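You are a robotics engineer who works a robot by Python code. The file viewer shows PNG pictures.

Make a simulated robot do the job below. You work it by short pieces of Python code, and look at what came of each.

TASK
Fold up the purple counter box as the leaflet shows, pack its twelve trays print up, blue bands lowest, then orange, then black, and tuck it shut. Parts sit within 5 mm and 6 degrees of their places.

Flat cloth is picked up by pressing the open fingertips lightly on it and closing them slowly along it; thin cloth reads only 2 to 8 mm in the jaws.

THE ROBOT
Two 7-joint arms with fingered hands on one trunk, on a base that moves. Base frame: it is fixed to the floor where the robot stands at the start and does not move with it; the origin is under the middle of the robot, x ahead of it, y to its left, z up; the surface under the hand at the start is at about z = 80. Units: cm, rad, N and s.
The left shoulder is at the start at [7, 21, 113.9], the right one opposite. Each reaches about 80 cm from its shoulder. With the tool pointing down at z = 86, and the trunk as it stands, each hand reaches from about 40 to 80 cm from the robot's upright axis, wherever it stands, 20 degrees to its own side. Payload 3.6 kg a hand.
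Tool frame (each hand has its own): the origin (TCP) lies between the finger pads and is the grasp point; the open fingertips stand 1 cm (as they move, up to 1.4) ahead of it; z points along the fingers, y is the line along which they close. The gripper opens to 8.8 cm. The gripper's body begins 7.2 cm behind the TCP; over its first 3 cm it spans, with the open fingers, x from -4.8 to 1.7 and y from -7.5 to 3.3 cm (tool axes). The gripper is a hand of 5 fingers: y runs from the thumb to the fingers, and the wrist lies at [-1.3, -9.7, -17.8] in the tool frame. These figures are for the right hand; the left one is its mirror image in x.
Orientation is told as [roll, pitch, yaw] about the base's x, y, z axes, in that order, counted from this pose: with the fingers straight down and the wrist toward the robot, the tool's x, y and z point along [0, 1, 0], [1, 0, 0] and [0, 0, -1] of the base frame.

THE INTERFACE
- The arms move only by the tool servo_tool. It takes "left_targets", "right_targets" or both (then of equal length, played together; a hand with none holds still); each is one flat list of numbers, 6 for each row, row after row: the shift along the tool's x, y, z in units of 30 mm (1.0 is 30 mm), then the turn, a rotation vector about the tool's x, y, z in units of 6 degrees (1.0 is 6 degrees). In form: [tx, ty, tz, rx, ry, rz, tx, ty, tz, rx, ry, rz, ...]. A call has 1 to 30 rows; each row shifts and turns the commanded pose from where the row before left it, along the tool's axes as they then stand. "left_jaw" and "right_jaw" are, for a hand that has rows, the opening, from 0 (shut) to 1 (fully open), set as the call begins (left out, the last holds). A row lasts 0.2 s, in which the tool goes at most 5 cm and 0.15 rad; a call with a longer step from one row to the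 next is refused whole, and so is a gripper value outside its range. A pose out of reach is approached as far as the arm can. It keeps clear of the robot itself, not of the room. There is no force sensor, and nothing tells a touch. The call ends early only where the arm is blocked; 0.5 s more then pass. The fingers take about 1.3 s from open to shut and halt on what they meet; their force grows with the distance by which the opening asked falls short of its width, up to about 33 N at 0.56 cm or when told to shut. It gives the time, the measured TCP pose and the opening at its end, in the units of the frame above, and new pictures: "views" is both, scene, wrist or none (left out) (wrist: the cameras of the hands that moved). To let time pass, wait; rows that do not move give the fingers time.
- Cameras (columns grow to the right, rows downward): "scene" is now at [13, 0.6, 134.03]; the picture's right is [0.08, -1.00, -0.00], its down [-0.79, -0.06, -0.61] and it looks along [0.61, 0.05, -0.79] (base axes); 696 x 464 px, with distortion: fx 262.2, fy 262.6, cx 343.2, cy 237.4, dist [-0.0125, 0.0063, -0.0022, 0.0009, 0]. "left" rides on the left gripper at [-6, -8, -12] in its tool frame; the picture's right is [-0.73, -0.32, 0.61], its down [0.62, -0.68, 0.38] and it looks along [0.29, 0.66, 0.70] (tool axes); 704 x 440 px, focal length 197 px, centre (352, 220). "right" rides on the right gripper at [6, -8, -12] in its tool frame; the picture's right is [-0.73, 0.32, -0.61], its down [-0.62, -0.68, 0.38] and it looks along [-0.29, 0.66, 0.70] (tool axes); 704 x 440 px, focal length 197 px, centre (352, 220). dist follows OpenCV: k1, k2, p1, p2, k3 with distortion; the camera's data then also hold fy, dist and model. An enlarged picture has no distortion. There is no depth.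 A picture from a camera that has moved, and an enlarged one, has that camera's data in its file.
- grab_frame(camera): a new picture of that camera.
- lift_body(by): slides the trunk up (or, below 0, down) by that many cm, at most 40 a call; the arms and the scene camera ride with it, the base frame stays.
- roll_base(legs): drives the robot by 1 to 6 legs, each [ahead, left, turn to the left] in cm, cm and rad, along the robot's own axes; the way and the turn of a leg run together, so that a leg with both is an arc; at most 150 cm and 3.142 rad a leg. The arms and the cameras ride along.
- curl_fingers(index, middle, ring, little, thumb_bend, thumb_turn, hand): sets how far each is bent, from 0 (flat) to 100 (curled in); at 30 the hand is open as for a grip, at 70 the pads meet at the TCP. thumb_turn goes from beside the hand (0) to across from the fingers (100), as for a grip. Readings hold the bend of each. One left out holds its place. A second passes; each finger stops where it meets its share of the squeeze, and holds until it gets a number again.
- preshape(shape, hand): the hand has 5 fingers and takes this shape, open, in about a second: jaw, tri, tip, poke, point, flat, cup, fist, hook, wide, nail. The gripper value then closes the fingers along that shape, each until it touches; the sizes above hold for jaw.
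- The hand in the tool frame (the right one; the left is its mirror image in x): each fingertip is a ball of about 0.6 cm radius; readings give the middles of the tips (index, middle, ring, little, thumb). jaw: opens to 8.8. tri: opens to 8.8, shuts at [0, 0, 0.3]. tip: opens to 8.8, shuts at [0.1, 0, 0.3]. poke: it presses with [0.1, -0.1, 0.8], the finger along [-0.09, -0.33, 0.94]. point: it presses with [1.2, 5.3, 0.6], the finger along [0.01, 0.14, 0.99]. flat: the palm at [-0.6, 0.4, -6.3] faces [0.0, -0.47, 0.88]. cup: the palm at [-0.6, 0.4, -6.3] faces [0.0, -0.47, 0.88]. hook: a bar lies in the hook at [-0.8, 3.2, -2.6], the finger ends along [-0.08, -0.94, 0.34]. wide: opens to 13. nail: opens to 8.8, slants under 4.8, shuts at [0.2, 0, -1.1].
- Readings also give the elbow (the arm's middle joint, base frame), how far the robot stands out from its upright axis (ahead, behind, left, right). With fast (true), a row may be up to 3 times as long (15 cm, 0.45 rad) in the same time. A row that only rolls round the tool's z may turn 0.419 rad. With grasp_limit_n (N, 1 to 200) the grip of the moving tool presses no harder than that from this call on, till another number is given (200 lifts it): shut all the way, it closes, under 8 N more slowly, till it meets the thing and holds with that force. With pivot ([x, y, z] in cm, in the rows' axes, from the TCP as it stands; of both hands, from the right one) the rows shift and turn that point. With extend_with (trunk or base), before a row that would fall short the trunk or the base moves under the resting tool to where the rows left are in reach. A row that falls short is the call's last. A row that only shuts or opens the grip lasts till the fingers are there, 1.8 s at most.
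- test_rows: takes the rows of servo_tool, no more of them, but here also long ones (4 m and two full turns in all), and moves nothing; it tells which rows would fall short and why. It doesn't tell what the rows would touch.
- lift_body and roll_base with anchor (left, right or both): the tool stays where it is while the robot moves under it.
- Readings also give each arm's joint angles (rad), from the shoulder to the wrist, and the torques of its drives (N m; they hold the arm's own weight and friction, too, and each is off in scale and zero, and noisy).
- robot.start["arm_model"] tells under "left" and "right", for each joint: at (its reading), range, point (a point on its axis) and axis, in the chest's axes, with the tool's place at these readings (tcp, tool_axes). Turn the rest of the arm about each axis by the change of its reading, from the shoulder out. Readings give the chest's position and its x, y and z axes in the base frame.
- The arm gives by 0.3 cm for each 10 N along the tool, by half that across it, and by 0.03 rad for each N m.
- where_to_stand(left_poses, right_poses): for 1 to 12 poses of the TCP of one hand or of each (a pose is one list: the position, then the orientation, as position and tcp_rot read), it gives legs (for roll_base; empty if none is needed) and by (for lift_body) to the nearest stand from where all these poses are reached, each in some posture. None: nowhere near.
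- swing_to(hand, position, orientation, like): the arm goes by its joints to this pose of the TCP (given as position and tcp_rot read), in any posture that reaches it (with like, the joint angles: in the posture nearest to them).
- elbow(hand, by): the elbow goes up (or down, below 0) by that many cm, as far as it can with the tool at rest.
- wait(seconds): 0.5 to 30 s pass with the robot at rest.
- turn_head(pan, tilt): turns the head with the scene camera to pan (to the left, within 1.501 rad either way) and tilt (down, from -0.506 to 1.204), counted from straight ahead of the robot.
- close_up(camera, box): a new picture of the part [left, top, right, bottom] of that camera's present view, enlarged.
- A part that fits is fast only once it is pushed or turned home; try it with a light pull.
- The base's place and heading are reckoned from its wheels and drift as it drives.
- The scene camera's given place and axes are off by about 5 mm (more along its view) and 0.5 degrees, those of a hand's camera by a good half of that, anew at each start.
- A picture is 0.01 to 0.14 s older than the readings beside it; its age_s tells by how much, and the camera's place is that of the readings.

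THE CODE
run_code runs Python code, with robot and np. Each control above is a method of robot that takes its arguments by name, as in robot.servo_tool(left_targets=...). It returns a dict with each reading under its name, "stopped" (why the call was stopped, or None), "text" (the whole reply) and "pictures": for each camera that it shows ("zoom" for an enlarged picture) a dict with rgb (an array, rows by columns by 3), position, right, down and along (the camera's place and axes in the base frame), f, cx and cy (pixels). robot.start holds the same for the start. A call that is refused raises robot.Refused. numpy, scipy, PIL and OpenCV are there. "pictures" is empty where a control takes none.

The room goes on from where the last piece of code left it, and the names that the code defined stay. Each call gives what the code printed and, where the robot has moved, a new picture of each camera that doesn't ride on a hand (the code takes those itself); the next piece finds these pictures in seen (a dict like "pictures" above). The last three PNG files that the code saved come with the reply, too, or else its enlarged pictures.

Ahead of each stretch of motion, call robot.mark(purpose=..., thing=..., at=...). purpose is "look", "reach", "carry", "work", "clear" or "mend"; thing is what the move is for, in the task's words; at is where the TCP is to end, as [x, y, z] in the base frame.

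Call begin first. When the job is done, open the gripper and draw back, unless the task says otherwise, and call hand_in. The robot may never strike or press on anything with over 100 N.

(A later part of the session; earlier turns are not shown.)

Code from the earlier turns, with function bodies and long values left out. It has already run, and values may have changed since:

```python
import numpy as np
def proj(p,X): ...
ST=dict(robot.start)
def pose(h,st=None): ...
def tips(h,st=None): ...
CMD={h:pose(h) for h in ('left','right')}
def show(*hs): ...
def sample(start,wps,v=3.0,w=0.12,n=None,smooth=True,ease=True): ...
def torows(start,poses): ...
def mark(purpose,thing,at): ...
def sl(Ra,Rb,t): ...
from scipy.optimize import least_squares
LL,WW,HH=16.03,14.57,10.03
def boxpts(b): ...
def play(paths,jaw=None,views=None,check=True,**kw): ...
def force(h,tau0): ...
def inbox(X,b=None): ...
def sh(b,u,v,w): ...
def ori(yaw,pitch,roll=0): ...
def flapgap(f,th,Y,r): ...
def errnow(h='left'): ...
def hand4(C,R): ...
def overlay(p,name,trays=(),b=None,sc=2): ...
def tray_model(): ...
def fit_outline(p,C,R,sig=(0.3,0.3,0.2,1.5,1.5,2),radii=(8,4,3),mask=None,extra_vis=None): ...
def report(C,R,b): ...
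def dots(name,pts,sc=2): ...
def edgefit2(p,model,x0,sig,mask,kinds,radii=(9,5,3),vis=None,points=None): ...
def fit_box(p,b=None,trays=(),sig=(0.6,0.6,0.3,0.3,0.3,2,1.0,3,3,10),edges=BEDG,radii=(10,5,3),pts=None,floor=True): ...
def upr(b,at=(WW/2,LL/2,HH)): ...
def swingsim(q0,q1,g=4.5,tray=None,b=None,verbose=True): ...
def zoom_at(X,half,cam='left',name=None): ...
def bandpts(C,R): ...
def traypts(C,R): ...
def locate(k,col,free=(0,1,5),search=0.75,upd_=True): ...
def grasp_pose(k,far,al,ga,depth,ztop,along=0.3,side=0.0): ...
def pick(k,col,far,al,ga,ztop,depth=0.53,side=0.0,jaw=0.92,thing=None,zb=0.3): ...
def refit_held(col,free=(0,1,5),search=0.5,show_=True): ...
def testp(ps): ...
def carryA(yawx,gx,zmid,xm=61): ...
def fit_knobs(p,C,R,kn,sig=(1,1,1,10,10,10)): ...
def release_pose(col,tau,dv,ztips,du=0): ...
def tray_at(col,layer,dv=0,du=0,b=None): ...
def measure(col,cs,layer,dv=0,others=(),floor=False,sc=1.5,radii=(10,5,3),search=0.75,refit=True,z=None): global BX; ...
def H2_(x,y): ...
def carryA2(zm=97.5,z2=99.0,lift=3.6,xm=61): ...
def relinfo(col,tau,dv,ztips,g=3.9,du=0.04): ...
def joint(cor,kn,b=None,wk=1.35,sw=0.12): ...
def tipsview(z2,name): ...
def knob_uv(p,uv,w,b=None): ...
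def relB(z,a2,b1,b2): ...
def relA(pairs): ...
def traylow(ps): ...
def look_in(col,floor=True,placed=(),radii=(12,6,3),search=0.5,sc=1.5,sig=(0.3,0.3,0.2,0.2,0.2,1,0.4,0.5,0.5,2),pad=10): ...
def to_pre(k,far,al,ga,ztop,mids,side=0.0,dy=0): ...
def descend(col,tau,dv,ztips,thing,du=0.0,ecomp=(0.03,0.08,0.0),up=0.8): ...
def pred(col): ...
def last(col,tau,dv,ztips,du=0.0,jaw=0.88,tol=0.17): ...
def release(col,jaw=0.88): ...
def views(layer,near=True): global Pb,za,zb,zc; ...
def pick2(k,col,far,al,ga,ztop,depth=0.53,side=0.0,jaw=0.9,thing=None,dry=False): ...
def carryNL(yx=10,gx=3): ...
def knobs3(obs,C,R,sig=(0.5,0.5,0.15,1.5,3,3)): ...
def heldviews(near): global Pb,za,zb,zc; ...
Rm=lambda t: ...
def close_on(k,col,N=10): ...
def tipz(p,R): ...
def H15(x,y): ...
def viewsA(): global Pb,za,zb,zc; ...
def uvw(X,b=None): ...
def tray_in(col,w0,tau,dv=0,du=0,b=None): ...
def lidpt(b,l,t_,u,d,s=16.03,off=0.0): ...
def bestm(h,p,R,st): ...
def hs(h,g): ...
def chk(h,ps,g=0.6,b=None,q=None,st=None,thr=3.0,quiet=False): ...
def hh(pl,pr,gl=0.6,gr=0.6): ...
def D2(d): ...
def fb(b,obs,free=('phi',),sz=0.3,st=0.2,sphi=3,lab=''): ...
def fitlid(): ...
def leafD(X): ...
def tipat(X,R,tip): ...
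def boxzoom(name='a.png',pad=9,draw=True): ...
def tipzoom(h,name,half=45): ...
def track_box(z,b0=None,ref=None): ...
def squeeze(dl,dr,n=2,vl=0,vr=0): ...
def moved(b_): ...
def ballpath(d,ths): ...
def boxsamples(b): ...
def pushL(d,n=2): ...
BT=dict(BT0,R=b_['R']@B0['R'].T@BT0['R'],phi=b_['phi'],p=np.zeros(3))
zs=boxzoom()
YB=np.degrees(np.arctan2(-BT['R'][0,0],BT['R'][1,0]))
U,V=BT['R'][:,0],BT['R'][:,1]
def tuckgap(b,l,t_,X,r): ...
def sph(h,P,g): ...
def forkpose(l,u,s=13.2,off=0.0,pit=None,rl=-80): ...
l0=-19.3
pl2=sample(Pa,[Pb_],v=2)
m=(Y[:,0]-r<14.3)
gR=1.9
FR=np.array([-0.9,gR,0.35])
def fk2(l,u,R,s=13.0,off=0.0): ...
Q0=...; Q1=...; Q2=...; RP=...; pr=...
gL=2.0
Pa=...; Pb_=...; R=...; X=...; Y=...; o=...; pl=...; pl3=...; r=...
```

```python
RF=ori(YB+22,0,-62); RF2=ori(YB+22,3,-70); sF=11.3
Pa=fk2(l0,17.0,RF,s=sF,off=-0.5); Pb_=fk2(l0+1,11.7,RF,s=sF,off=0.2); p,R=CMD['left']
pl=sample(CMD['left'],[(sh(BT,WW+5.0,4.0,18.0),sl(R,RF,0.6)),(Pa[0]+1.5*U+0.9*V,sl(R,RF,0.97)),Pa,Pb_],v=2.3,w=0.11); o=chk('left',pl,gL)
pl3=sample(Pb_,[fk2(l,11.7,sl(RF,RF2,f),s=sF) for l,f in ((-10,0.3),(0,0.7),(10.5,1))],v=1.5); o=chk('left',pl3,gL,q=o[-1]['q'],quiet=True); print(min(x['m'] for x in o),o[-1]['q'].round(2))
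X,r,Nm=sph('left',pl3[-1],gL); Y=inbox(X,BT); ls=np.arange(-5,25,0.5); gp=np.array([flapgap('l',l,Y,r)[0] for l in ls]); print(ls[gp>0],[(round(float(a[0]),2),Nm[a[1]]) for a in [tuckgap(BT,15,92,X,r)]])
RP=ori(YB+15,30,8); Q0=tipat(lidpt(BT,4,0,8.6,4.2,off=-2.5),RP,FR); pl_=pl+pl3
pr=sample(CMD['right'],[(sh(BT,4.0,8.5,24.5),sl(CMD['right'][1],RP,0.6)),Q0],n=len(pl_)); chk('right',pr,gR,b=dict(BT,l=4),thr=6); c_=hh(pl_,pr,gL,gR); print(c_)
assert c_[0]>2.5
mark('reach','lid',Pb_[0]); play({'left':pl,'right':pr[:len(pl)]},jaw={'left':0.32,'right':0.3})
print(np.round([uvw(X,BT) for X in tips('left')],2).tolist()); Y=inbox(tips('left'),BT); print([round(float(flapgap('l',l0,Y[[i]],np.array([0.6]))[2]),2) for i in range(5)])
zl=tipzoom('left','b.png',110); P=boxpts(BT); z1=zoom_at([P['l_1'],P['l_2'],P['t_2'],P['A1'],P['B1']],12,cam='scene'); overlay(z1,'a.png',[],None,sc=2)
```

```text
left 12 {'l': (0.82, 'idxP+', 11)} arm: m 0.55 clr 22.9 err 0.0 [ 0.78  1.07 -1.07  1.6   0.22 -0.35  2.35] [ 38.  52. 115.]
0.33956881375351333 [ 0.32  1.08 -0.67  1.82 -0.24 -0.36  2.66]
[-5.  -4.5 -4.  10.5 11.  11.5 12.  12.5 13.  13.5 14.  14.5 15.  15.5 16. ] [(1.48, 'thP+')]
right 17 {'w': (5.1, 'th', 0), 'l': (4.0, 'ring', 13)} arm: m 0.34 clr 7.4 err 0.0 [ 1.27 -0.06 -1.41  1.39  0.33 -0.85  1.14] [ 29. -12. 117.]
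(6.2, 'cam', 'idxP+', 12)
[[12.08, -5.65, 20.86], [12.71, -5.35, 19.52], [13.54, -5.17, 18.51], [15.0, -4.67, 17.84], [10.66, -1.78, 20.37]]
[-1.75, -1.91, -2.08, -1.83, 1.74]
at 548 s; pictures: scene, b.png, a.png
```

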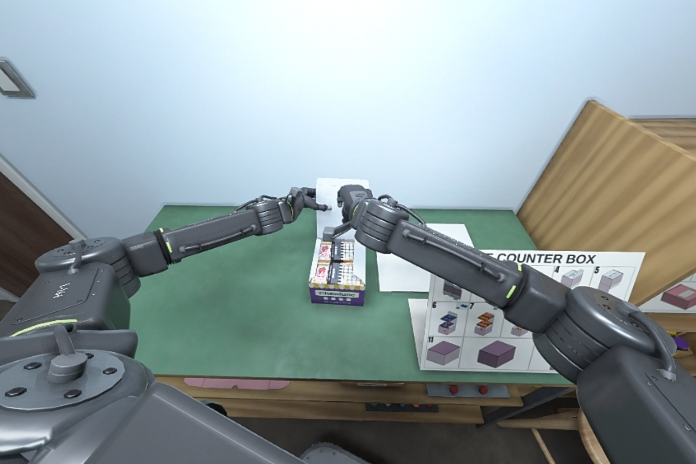

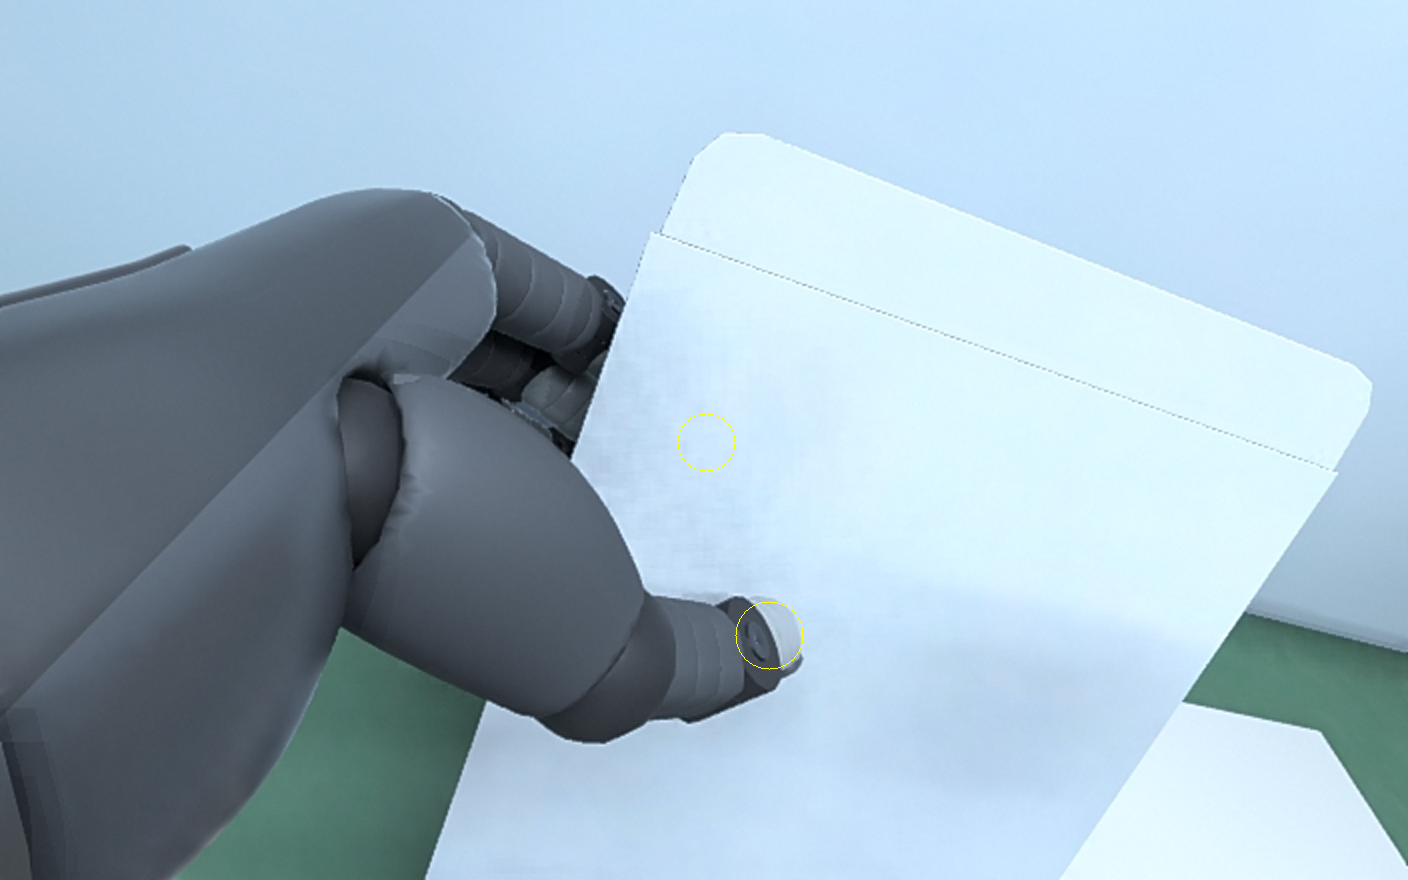

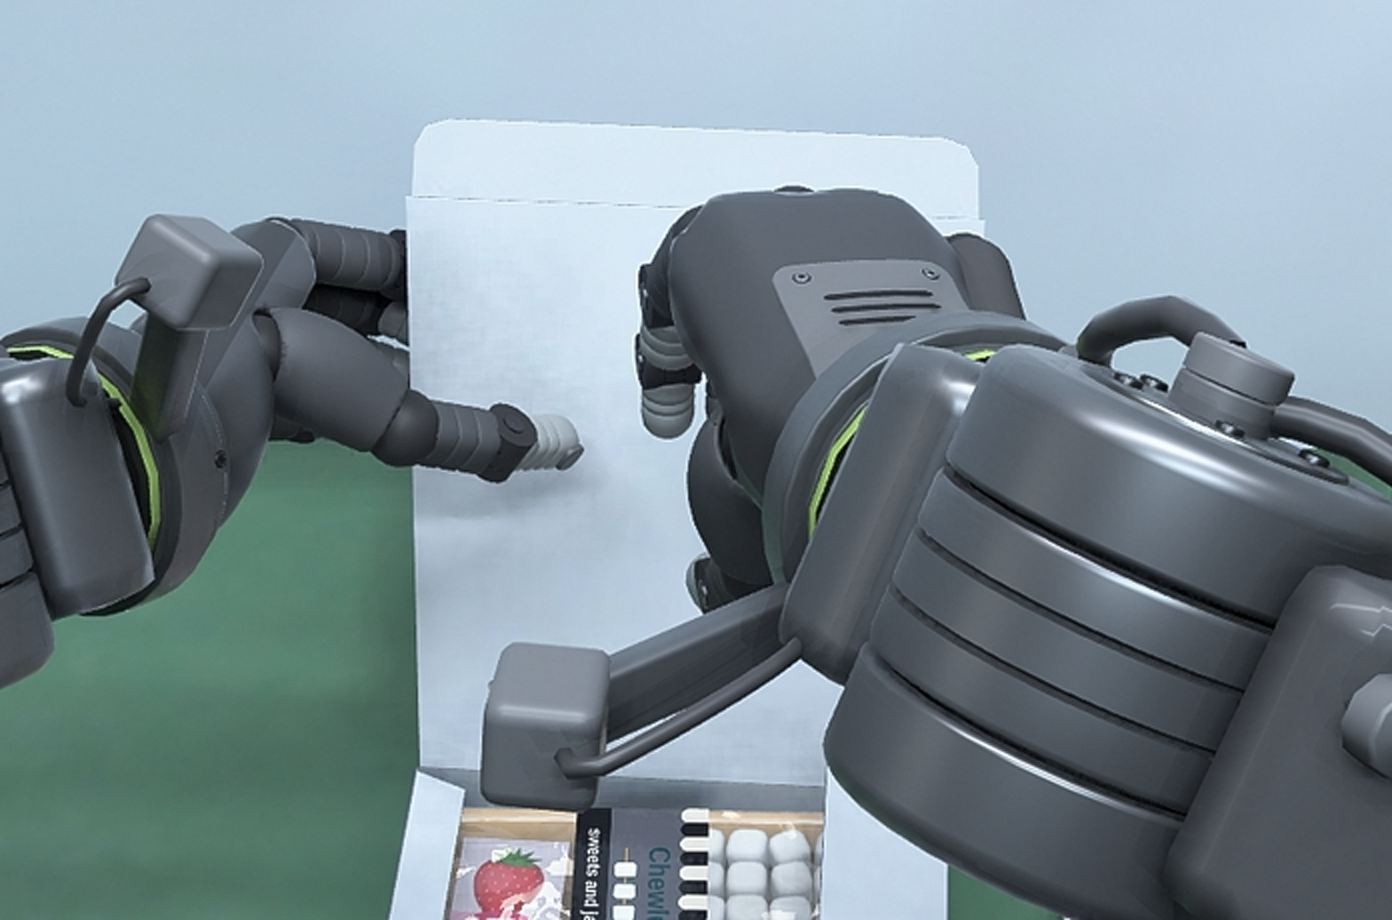

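```python
pl3=sample(CMD['left'],[fk2(l,11.7,sl(RF,RF2,f),s=sF) for l,f in ((-10,0.35),(-2,0.7),(6.5,1))],n=6)
Q0=tipat(lidpt(BT,4,0,8.6,3.9,off=-1.0),RP,FR); pr3=sample(CMD['right'],[(CMD['right'][0]*0.55+Q0[0]*0.45+[0,0,1.0],sl(CMD['right'][1],RP,0.6)),Q0],n=6); chk('right',pr3,gR,b=dict(BT,l=6),thr=6); print(hh(pl3,pr3,gL,gR),[round(float(tuckgap(BT,7,0,*sph('right',P_,gR)[:2])[0]),2) for P_ in pr3])
mark('work','lid',pl3[-1][0]); play({'left':pl3,'right':pr3}); show('left'); show('right')
print(np.round([uvw(X,BT) for X in tips('left')],2).tolist(),np.round([uvw(X,BT) for X in tips('right')],2).tolist(),ST['right_fingertips'])
P=boxpts(dict(BT,l=5)); zl=zoom_at([P['l_1'],P['l_2'],P['t_2'],P['t_3'],tips('left')[4]],25); overlay(zl,'b.png',[],None,sc=2); zr=zoom_at([P['l_1'],P['l_2'],P['t_2'],P['t_3'],P['B1'],P['A1']],12,cam='right'); overlay(zr,'c.png',[],None,sc=2)
print(proj(zl,[P['l_1'],P['l_2']])*2,proj(zr,[P['l_1'],P['l_2'],P['B1'],P['A1']])*2)
```

```text
right 6 {'l': (3.32, 'mid', 5)} arm: m 0.31 clr 10.7 err 0.0 [ 1.27 -0.09 -1.4   1.3   0.35 -0.8   1.11] [ 29. -11. 118.]
(6.1, 'th+', 'th', 5) [2.42, 2.18, 1.95, 1.57, 1.31, 1.26]
left p [ 67.55  20.2  101.32] z [ 0.3  -0.89 -0.34] y [0.95 0.3  0.05] err [-0.06  0.15 -0.02] 0.1deg gap 2.73 q [ 0.32  1.07 -0.64  1.81 -0.18 -0.36  2.6 ]
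right p [ 64.31  17.71 109.33] z [ 0.46  0.22 -0.86] y [0.85 0.16 0.5 ] err [ 0.06  0.17 -0.05] 0.3deg gap 2.62 q [ 1.35 -0.08 -1.5   1.31  0.38 -0.79  1.22]
[[12.19, -0.66, 21.74], [12.67, -0.49, 20.3], [13.37, -0.42, 19.2], [14.74, 0.01, 18.32], [10.7, 3.15, 21.02]] [[10.04, 2.77, 29.9], [8.79, 2.37, 29.83], [7.31, 1.95, 29.9], [5.99, 1.92, 30.72], [8.64, 5.96, 28.1]] [[0.45, 1.88, 0.4], [-0.86, 1.9, 0.31], [-2.38, 1.96, 0.06], [-3.53, 2.1, -0.98], [-0.05, -2.0, 0.17]]
[[1101.5   658.26]
 [ 225.52  254.55]] [[1080.19  533.76]
 [ 562.54   92.49]
 [ 301.97  481.18]
 [ 689.16  828.6 ]]
at 550 s; pictures: scene, b.png, c.png
```

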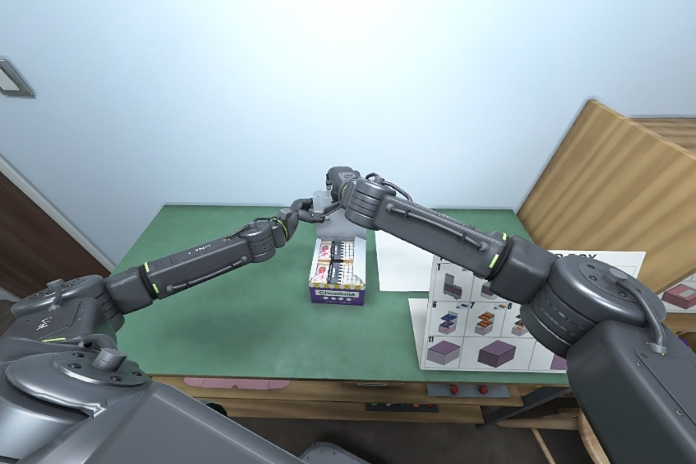

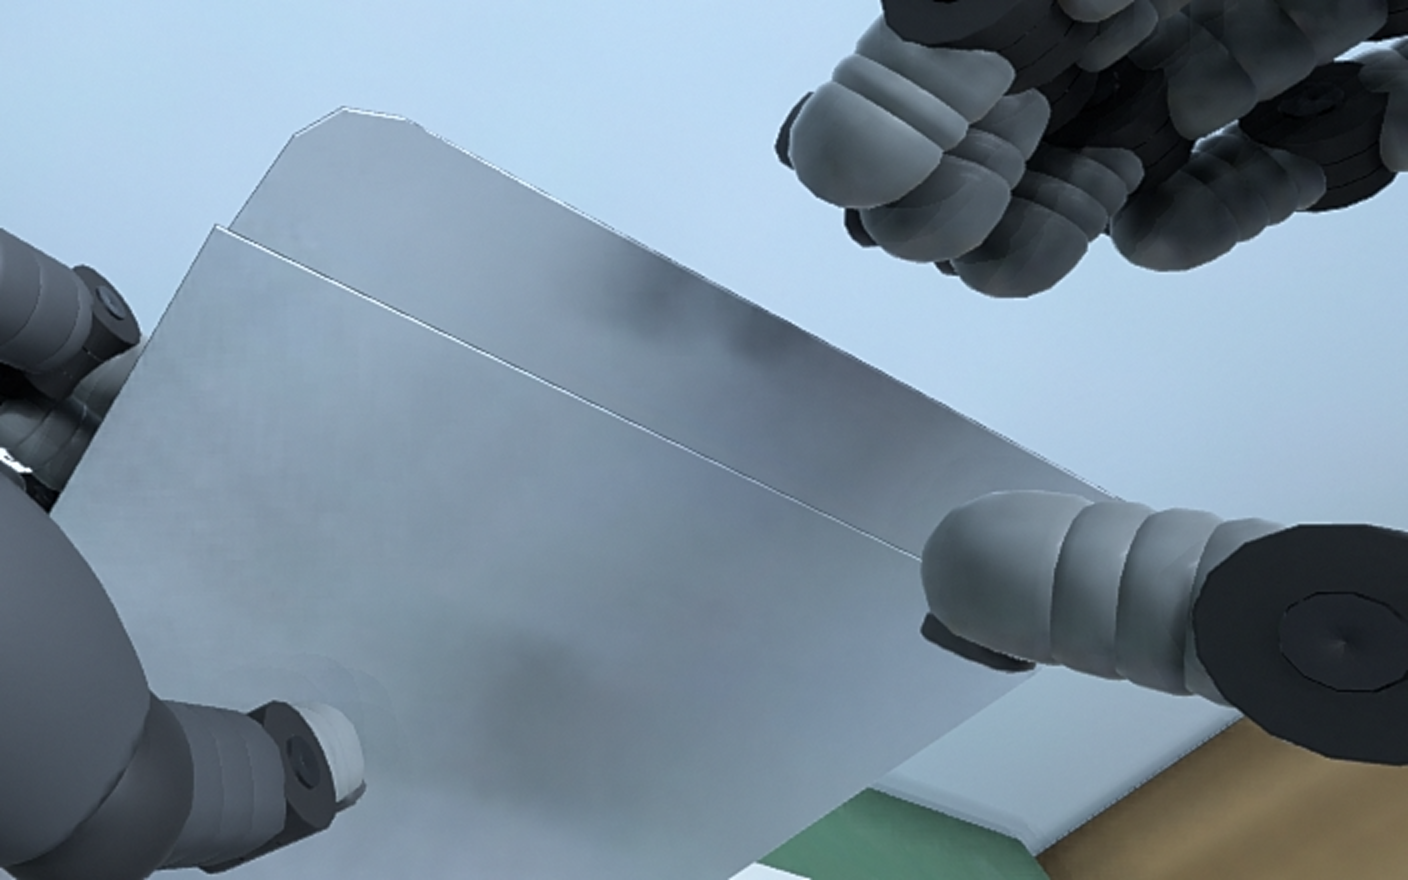

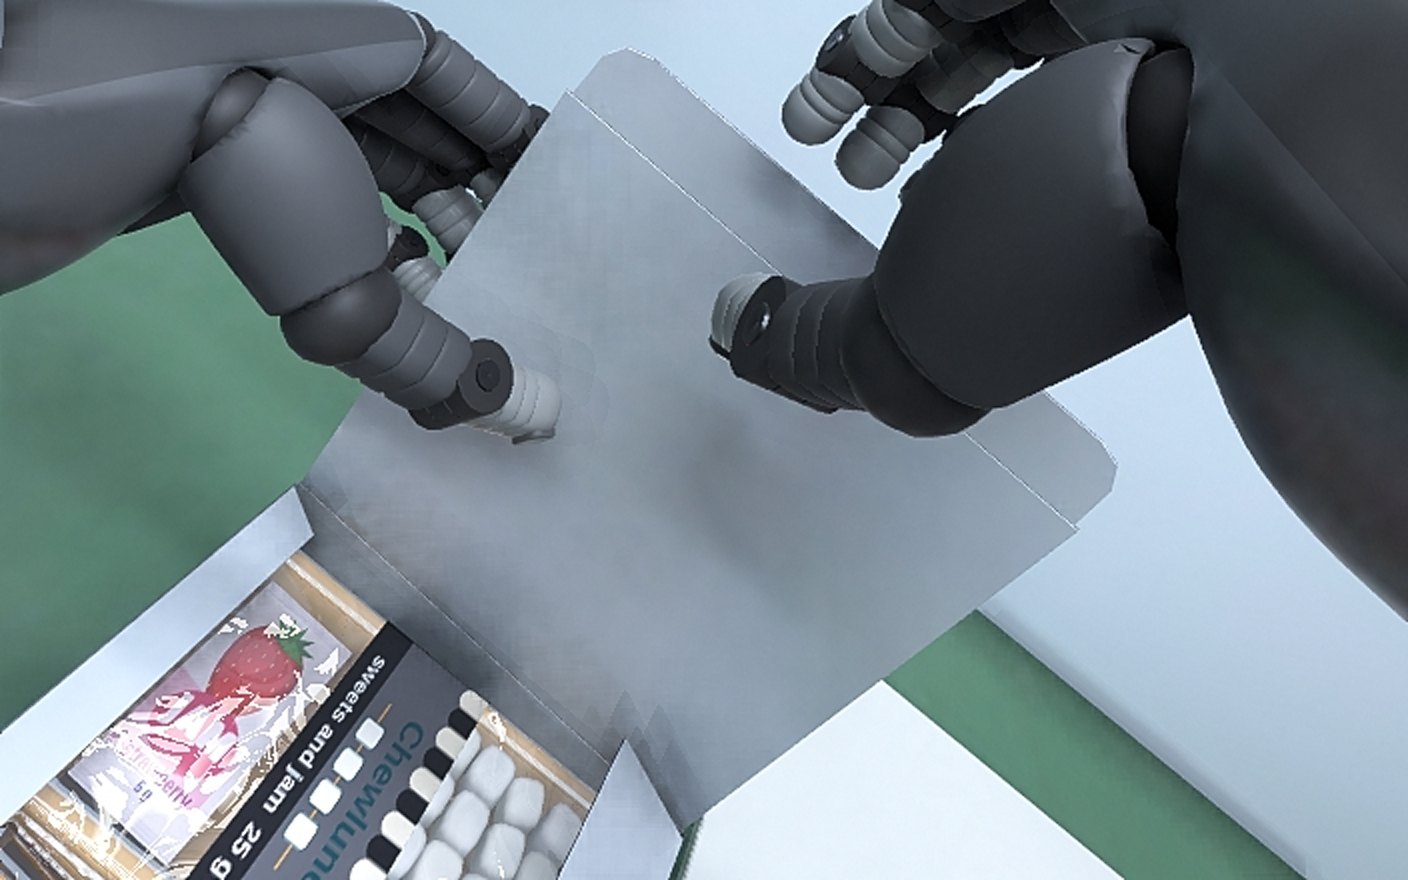

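```python
b2=fb(dict(BT,l=4,t=0),[(zr,D2(dict(l_1=(1079,529),l_2=(569,92),B1=(299,484),A1=(684,833),w_3=(626,739))))],free=('l','w'),lab='right')
lnow=b2['l']; Yt=inbox(tips('left')[4],BT); LSUP=np.degrees(np.arctan2(Yt[1],Yt[2]-HH)-np.arcsin(0.63/np.hypot(Yt[1],Yt[2]-HH))); print(lnow,LSUP)
FR=np.array(ST['right_fingertips'][1]); FTR=np.array(ST['right_fingertips'])
def tuckangle(P_,l,t0=0):
    X=P_[0]+FTR[:4]@P_[1].T
    for t_ in np.arange(t0,120,0.5):
        g_,i,n_,d_=tuckgap(BT,l,t_,X,np.full(4,0.63))
        if g_>=-0.005 and n_>0: return t_,i,round(float(d_),2)
    return None
eR=errnow('right')[0]*0.5
def onT(l,t_,d=1.35,off=0.63,u=8.8): p_,R_=tipat(lidpt(BT,l,t_,u,d,off=off),RP,FR); return (p_-eR,R_)
w1=[onT(lnow,0,3.3,0.7),onT(lnow,0,2.4,1.35),onT(lnow,0,1.45,1.3)]
w2=[onT(LSUP,0,1.45,1.0)]+[onT(LSUP,t_,d_,o_) for t_,d_,o_ in ((20,1.4,0.95),(45,1.35,0.85),(75,1.35,0.7))]
pr1=sample(CMD['right'],w1,v=1.5); pr2=sample(w1[-1],w2,v=0.9); o=chk('right',pr1+pr2,gR,b=dict(BT,l=lnow),thr=0); print(hh([CMD['left']]*len(pr1+pr2),pr1+pr2,gL,gR))
print([round(float(tuckgap(BT,lnow,0,*sph('right',P_,gR)[:2])[0]),2) for P_ in pr1]); print([tuckangle(P_,LSUP) for P_ in pr2])
print(robot.test_rows(right_targets=torows(CMD['right'],pr1+pr2))['text'][:100])
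```

```text
right A0 [67.88  8.36 79.97] yaw -4.60 tilt [0.21 0.02] {'l': '3.95+-0.26', 'w': '55.78+-0.91'} [('l_1', 0.3), ('l_2', 0.2), ('B1', 0.3), ('A1', 0.8), ('w_3', 0.9)]
3.946414685073544 12.844578226698745
right 11 {} arm: m 0.26 clr 9.3 err 0.0 [ 1.26 -0.04 -1.52  1.41  0.25 -0.82  1.28] [ 28. -13. 117.]
(3.9, 'th+', 'th', 4)
[1.13, 0.81, 0.31, 0.24]
[(np.float64(0.0), np.int64(0), 1.24), (np.float64(0.0), np.int64(0), 1.33), (np.float64(0.0), np.int64(0), 1.48), (np.float64(6.0), np.int64(0), 1.62), (np.float64(32.0), np.int64(0), 1.76), (np.float64(58.5), np.int64(0), 1.82), (np.float64(71.0), np.int64(1), 1.42)]
every row is in reach
right fingertips at the last pose, as now bent (base frame): [[63.4, 18.8, 106
at 550 s; pictures: scene
```

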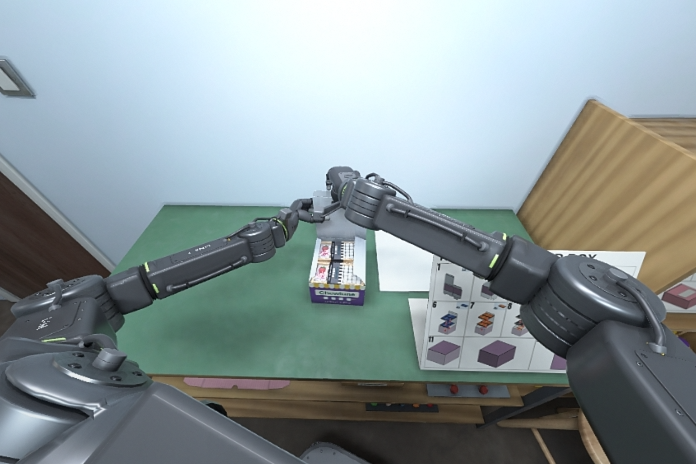

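```python
w1=[onT(lnow,0,3.3,0.95),onT(lnow,0,2.4,1.6),onT(lnow,0,1.45,1.55)]
pr1=sample(CMD['right'],w1,v=1.5); pr2=sample(w1[-1],w2,v=0.85); tauR=np.array(ST['right_joint torques'])
mark('work','tuck',w2[-1][0]); play({'right':pr1+pr2}); show('right'); show('left')
print(np.round([uvw(X,BT) for X in tips('left')[[0,4]]],2).tolist(),np.round([uvw(X,BT) for X in tips('right')[:3]],2).tolist())
def tuckviews(l,t_):
    global zl,zr,zs
    P=boxpts(dict(BT,l=l,t=t_)); zl=zoom_at([P['l_1'],P['l_2'],P['t_2'],P['t_3'],tips('left')[4]],25); overlay(zl,'b.png',[],None,sc=2); zr=zoom_at([P['l_1'],P['l_2'],P['t_2'],P['t_3'],P['B1'],P['A1']],12,cam='right'); overlay(zr,'c.png',[],None,sc=2)
    print((proj(zl,[P['l_2'],P['t_3'],P['t_4']])*2).round(0).tolist(),(proj(zr,[P['l_1'],P['l_2'],P['t_2'],P['t_3'],P['B1'],P['A1']])*2).round(0).tolist())
tuckviews(LSUP,71); zs=boxzoom()
```

```text
right p [ 61.84  17.72 105.89] z [ 0.46  0.22 -0.86] y [0.85 0.16 0.5 ] err [ 0.06 -0.1  -0.04] 0.2deg gap 2.73 q [ 1.25 -0.04 -1.51  1.41  0.24 -0.83  1.28]
left p [ 67.52  20.16 101.3 ] z [ 0.3  -0.89 -0.34] y [0.95 0.3  0.05] err [-0.09  0.11 -0.04] 0.1deg gap 2.93 q [ 0.31  1.06 -0.64  1.81 -0.19 -0.35  2.6 ]
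[[12.15, -0.63, 21.72], [10.86, 3.3, 21.08]] [[9.89, 5.3, 26.53], [8.54, 4.78, 26.46], [7.12, 4.41, 26.45]]
[[144.0, 161.0], [272.0, 323.0], [180.0, 247.0]] [[1124.0, 553.0], [539.0, 62.0], [1104.0, 583.0], [539.0, 106.0], [291.0, 469.0], [692.0, 823.0]]
at 553 s; pictures: scene, b.png, c.png, a.png
```

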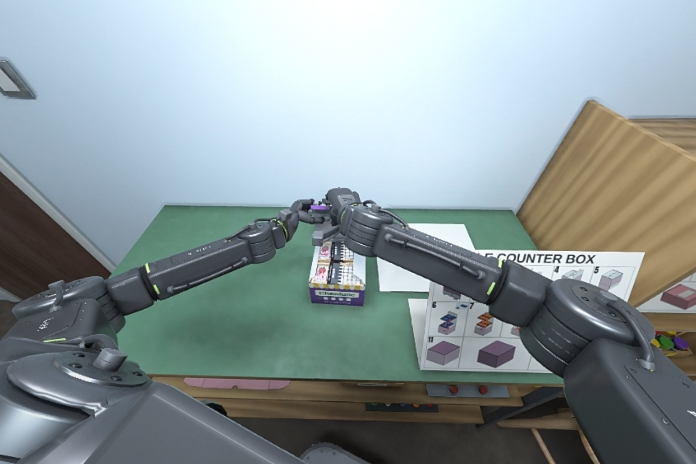

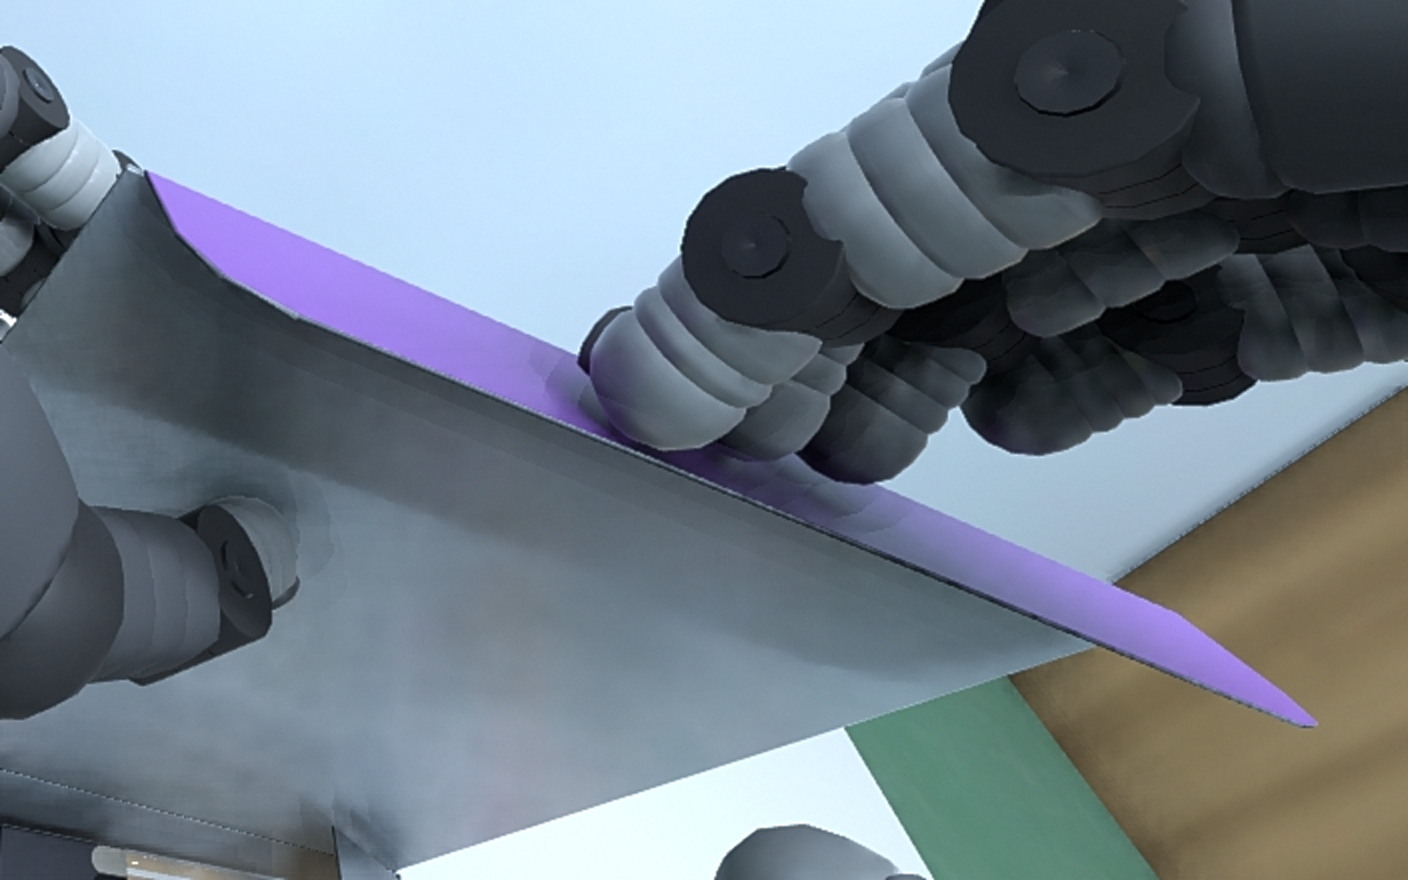

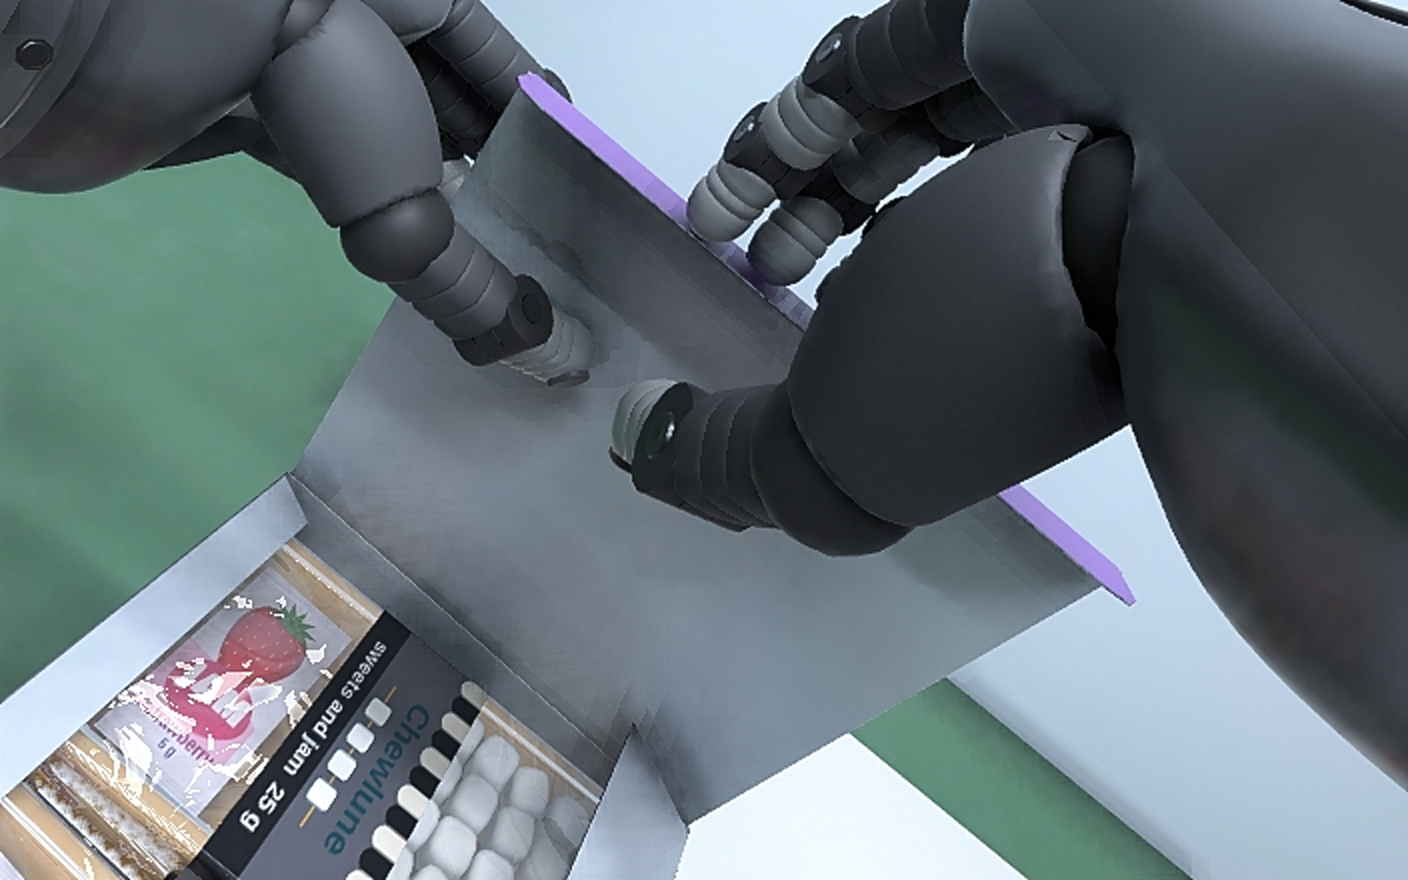

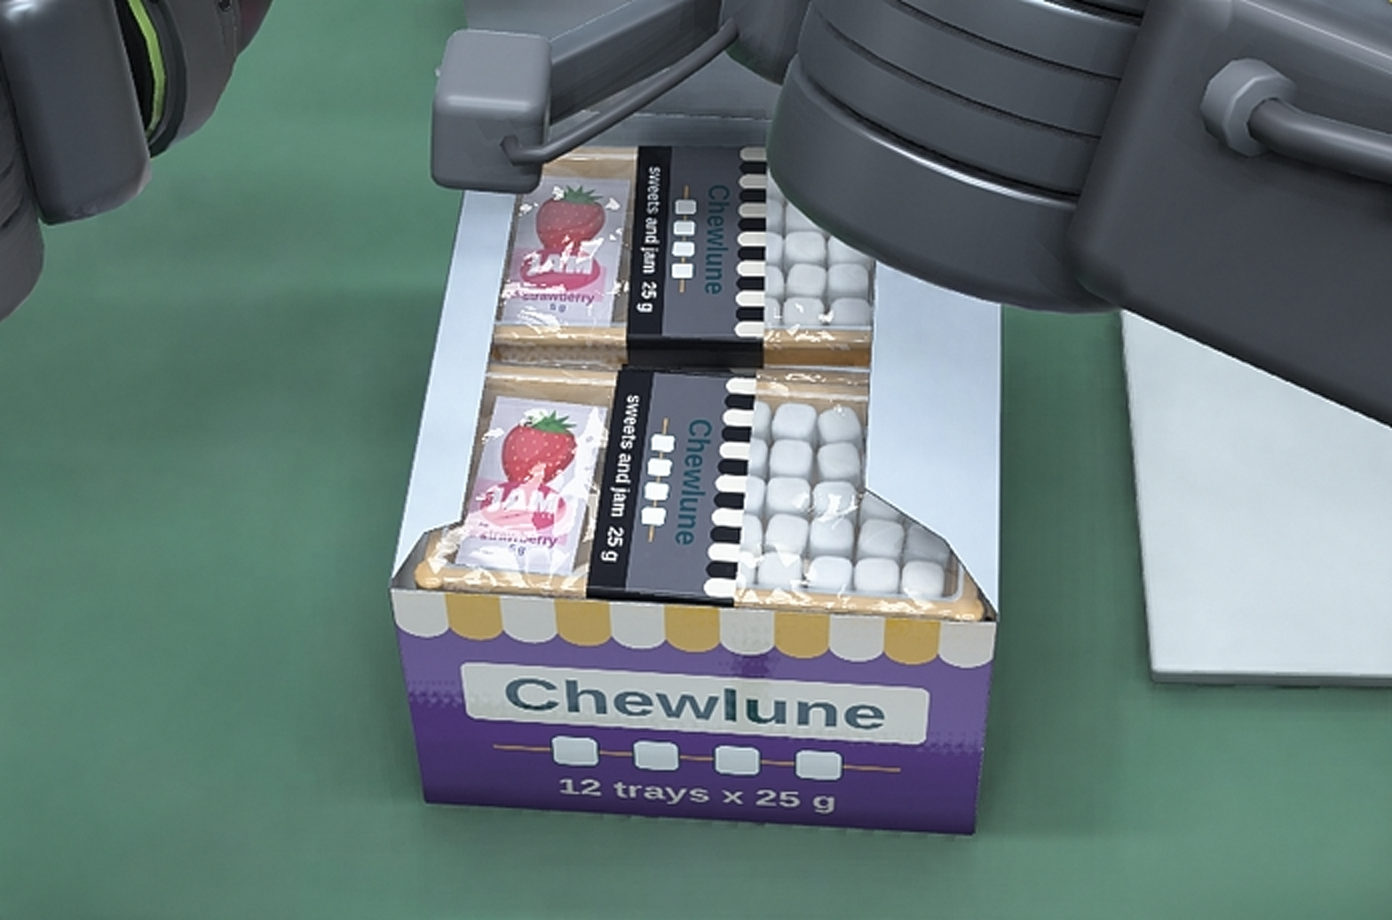

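```python
def fitlt(obs,l,t_,b=None,sp=0.15):
    b=b or BT; n=len(obs)
    def mk(x,j): return dict(b,p=b['p']+x[2+3*j:5+3*j],l=x[0],t=x[1])
    def res(x): return np.r_[np.concatenate([(proj(p,boxpts(mk(x,j))[k])[0]-H2_(*uv))/1.0 for j,(p,d) in enumerate(obs) for k,uv in d.items()]),x[2:]/sp]
    s=least_squares(res,np.r_[l,t_,np.zeros(3*n)],loss='soft_l1'); sd=np.sqrt(np.diag(np.linalg.inv(s.jac.T@s.jac))); print('l %.1f+-%.1f t %.1f+-%.1f'%(s.x[0],sd[0],s.x[1],sd[1]),s.x[2:].round(2),s.fun[:-3*n].round(1)); return s.x
x=fitlt([(zl,dict(l_2=(127,171),t_5=(148,172),t_4=(177,232),t_3=(297,317),t_0=(1176,611),t_1=(1317,723),A1=(399,874)))],13,75)
x=fitlt([(zr,dict(t_1=(1136,600),t_0=(1123,574),t_5=(530,72),t_4=(518,80),B1=(290,472),A1=(687,826)))],13,75)
print(force('right',tauR).round(1))
```

```text
l 14.4+-0.2 t 60.8+-1.6 [-0.1   0.25  0.26] [ 0.4 -0.9  0.1  3.   0.2  3.5 -7.2 -3.5  6.3  4.3 -0.8 -7.6  5.2 -0.1]
l 14.2+-0.4 t 58.9+-4.9 [-0.03 -0.   -0.1 ] [ 1.   1.1 -5.4 -3.3  1.7  3.9 -1.8 -1.8 -0.3  0.   1.8  0. ]
[-2.8 -1.2 -0. ]
at 553 s; pictures: none, as the robot has not moved
```

```python
o_=lidpt(BT,-19.3,0,0,0); e_=lidpt(BT,-19.3,0,0,1)-o_; n_=np.cross(U,e_)
pts=[(406,196),(412,196),(414,143),(424,127),(447,119),(945,137),(968,147),(978,165),(979,219),(985,220)]
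Xs=[]
for uv in pts:
    d_=z1['right']*(H2_(*uv)[0]-z1['cx'])/z1['f']+z1['down']*(H2_(*uv)[1]-z1['cy'])/z1['f']+z1['along']; X=z1['position']+d_*((o_-z1['position'])@n_)/(d_@n_); Xs.append([(X-o_)@U,(X-o_)@e_])
Xs=np.array(Xs); Xs-=[(Xs[0,0]+Xs[-1,0])/2-WW/2,(Xs[0,1]+Xs[-1,1])/2]; print(Xs.round(2).tolist())
TP={'l_2':(WW-0.05,0),'l_1':(0.05,0),'a':(WW-0.2,0),'b':(WW-0.22,1.3),'c':(WW-0.5,1.75),'d':(WW-1.05,2.0),'e':(1.05,2.0),'f':(0.5,1.75),'g':(0.22,1.3),'h':(0.2,0)}
def lp(b,k): return lidpt(b,b['l'],b['t'],*TP[k],s=16.0) if k in TP else boxpts(b)[k]
def fitlt(obs,l,t_,b=None,sp=0.15):
    b=b or BT; n=len(obs)
    def mk(x,j): return dict(b,p=b['p']+x[2+3*j:5+3*j],l=x[0],t=x[1])
    def res(x): return np.r_[np.concatenate([(proj(p,lp(mk(x,j),k))[0]-H2_(*uv))/1.0 for j,(p,d) in enumerate(obs) for k,uv in d.items()]),x[2:]/sp]
    s=least_squares(res,np.r_[l,t_,np.zeros(3*n)],loss='soft_l1'); sd=np.sqrt(np.diag(np.linalg.inv(s.jac.T@s.jac))); print('l %.1f+-%.1f t %.1f+-%.1f'%(s.x[0],sd[0],s.x[1],sd[1]),s.x[2:].round(2),s.fun[:-3*n].round(1)); return s.x
x=fitlt([(zl,dict(l_2=(127,171),a=(148,172),b=(177,232),c=(220,274),d=(297,317),h=(1176,611),f=(1317,723),A1=(399,874)))],13,75)
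print({k:(proj(zl,lp(dict(BT,l=x[0],t=x[1],p=BT['p']+x[2:]),k))[0]*2).round(0).tolist() for k in TP})
```

```text
[[14.52, 0.03], [14.37, 0.04], [14.28, 1.38], [14.02, 1.79], [13.44, 2.01], [1.16, 2.01], [0.58, 1.78], [0.31, 1.34], [0.2, -0.01], [0.05, -0.03]]
l 13.8+-0.1 t 63.7+-0.9 [-0.01  0.01  0.12] [ 6.7  0.1  3.5  2.7 -0.6  1.8 -2.1 -0.8 -6.2 -2.3  1.3  0.9 -0.2 -1.1  7.3 -0. ]
{'l_2': [140.0, 171.0], 'l_1': [1186.0, 616.0], 'a': [155.0, 177.0], 'b': [175.0, 235.0], 'c': [215.0, 272.0], 'd': [284.0, 312.0], 'e': [1309.0, 726.0], 'f': [1316.0, 720.0], 'g': [1288.0, 694.0], 'h': [1178.0, 612.0]}
at 553 s; pictures: none, as the robot has not moved
```

```python
FTR=np.array(ST['right_fingertips']); FR=FTR[1]; LS2=14.0; print(tuckangle(pose('right'),LS2))
RP=ori(YB+12,30,3); eR=errnow('right')[0]*0.5
w3=[onT(LS2,78,1.35,0.62),onT(LS2,92,1.3,0.55)]; pr=sample(CMD['right'],w3,n=4); print([tuckangle((p_+eR,R_),LS2) for p_,R_ in pr]); chk('right',pr,gR,b=dict(BT,l=LS2),thr=0); print(hh([CMD['left']]*len(pr),pr,gL,gR))
tauR=np.array(ST['right_joint torques']); play({'right':pr}); show('right'); FTR=np.array(ST['right_fingertips']); print(tuckangle(pose('right'),LS2),force('right',tauR).round(1)); tuckviews(LS2,90)
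```

```text
(np.float64(64.0), np.int64(0), 1.59)
[(np.float64(65.0), np.int64(0), 1.7), (np.float64(70.0), np.int64(0), 1.75), (np.float64(78.0), np.int64(0), 1.74), (np.float64(95.5), np.int64(1), 1.26)]
right 4 {} arm: m 0.30 clr 10.3 err 0.0 [ 1.23 -0.1  -1.53  1.39  0.16 -0.97  1.31] [ 29. -11. 116.]
(3.3, 'th+', 'idx', 3)
right p [ 61.31  18.26 105.08] z [ 0.49  0.12 -0.86] y [0.86 0.11 0.5 ] err [-0.08  0.06 -0.06] 0.3deg gap 2.53 q [ 1.23 -0.1  -1.52  1.41  0.15 -0.98  1.31]
(np.float64(99.5), np.int64(1), 1.42) [-0.5  0.2  0.3]
[[167.0, 145.0], [253.0, 373.0], [177.0, 276.0]] [[1147.0, 577.0], [578.0, 64.0], [1109.0, 631.0], [565.0, 146.0], [266.0, 471.0], [680.0, 821.0]]
at 554 s; pictures: scene, b.png, c.png
```

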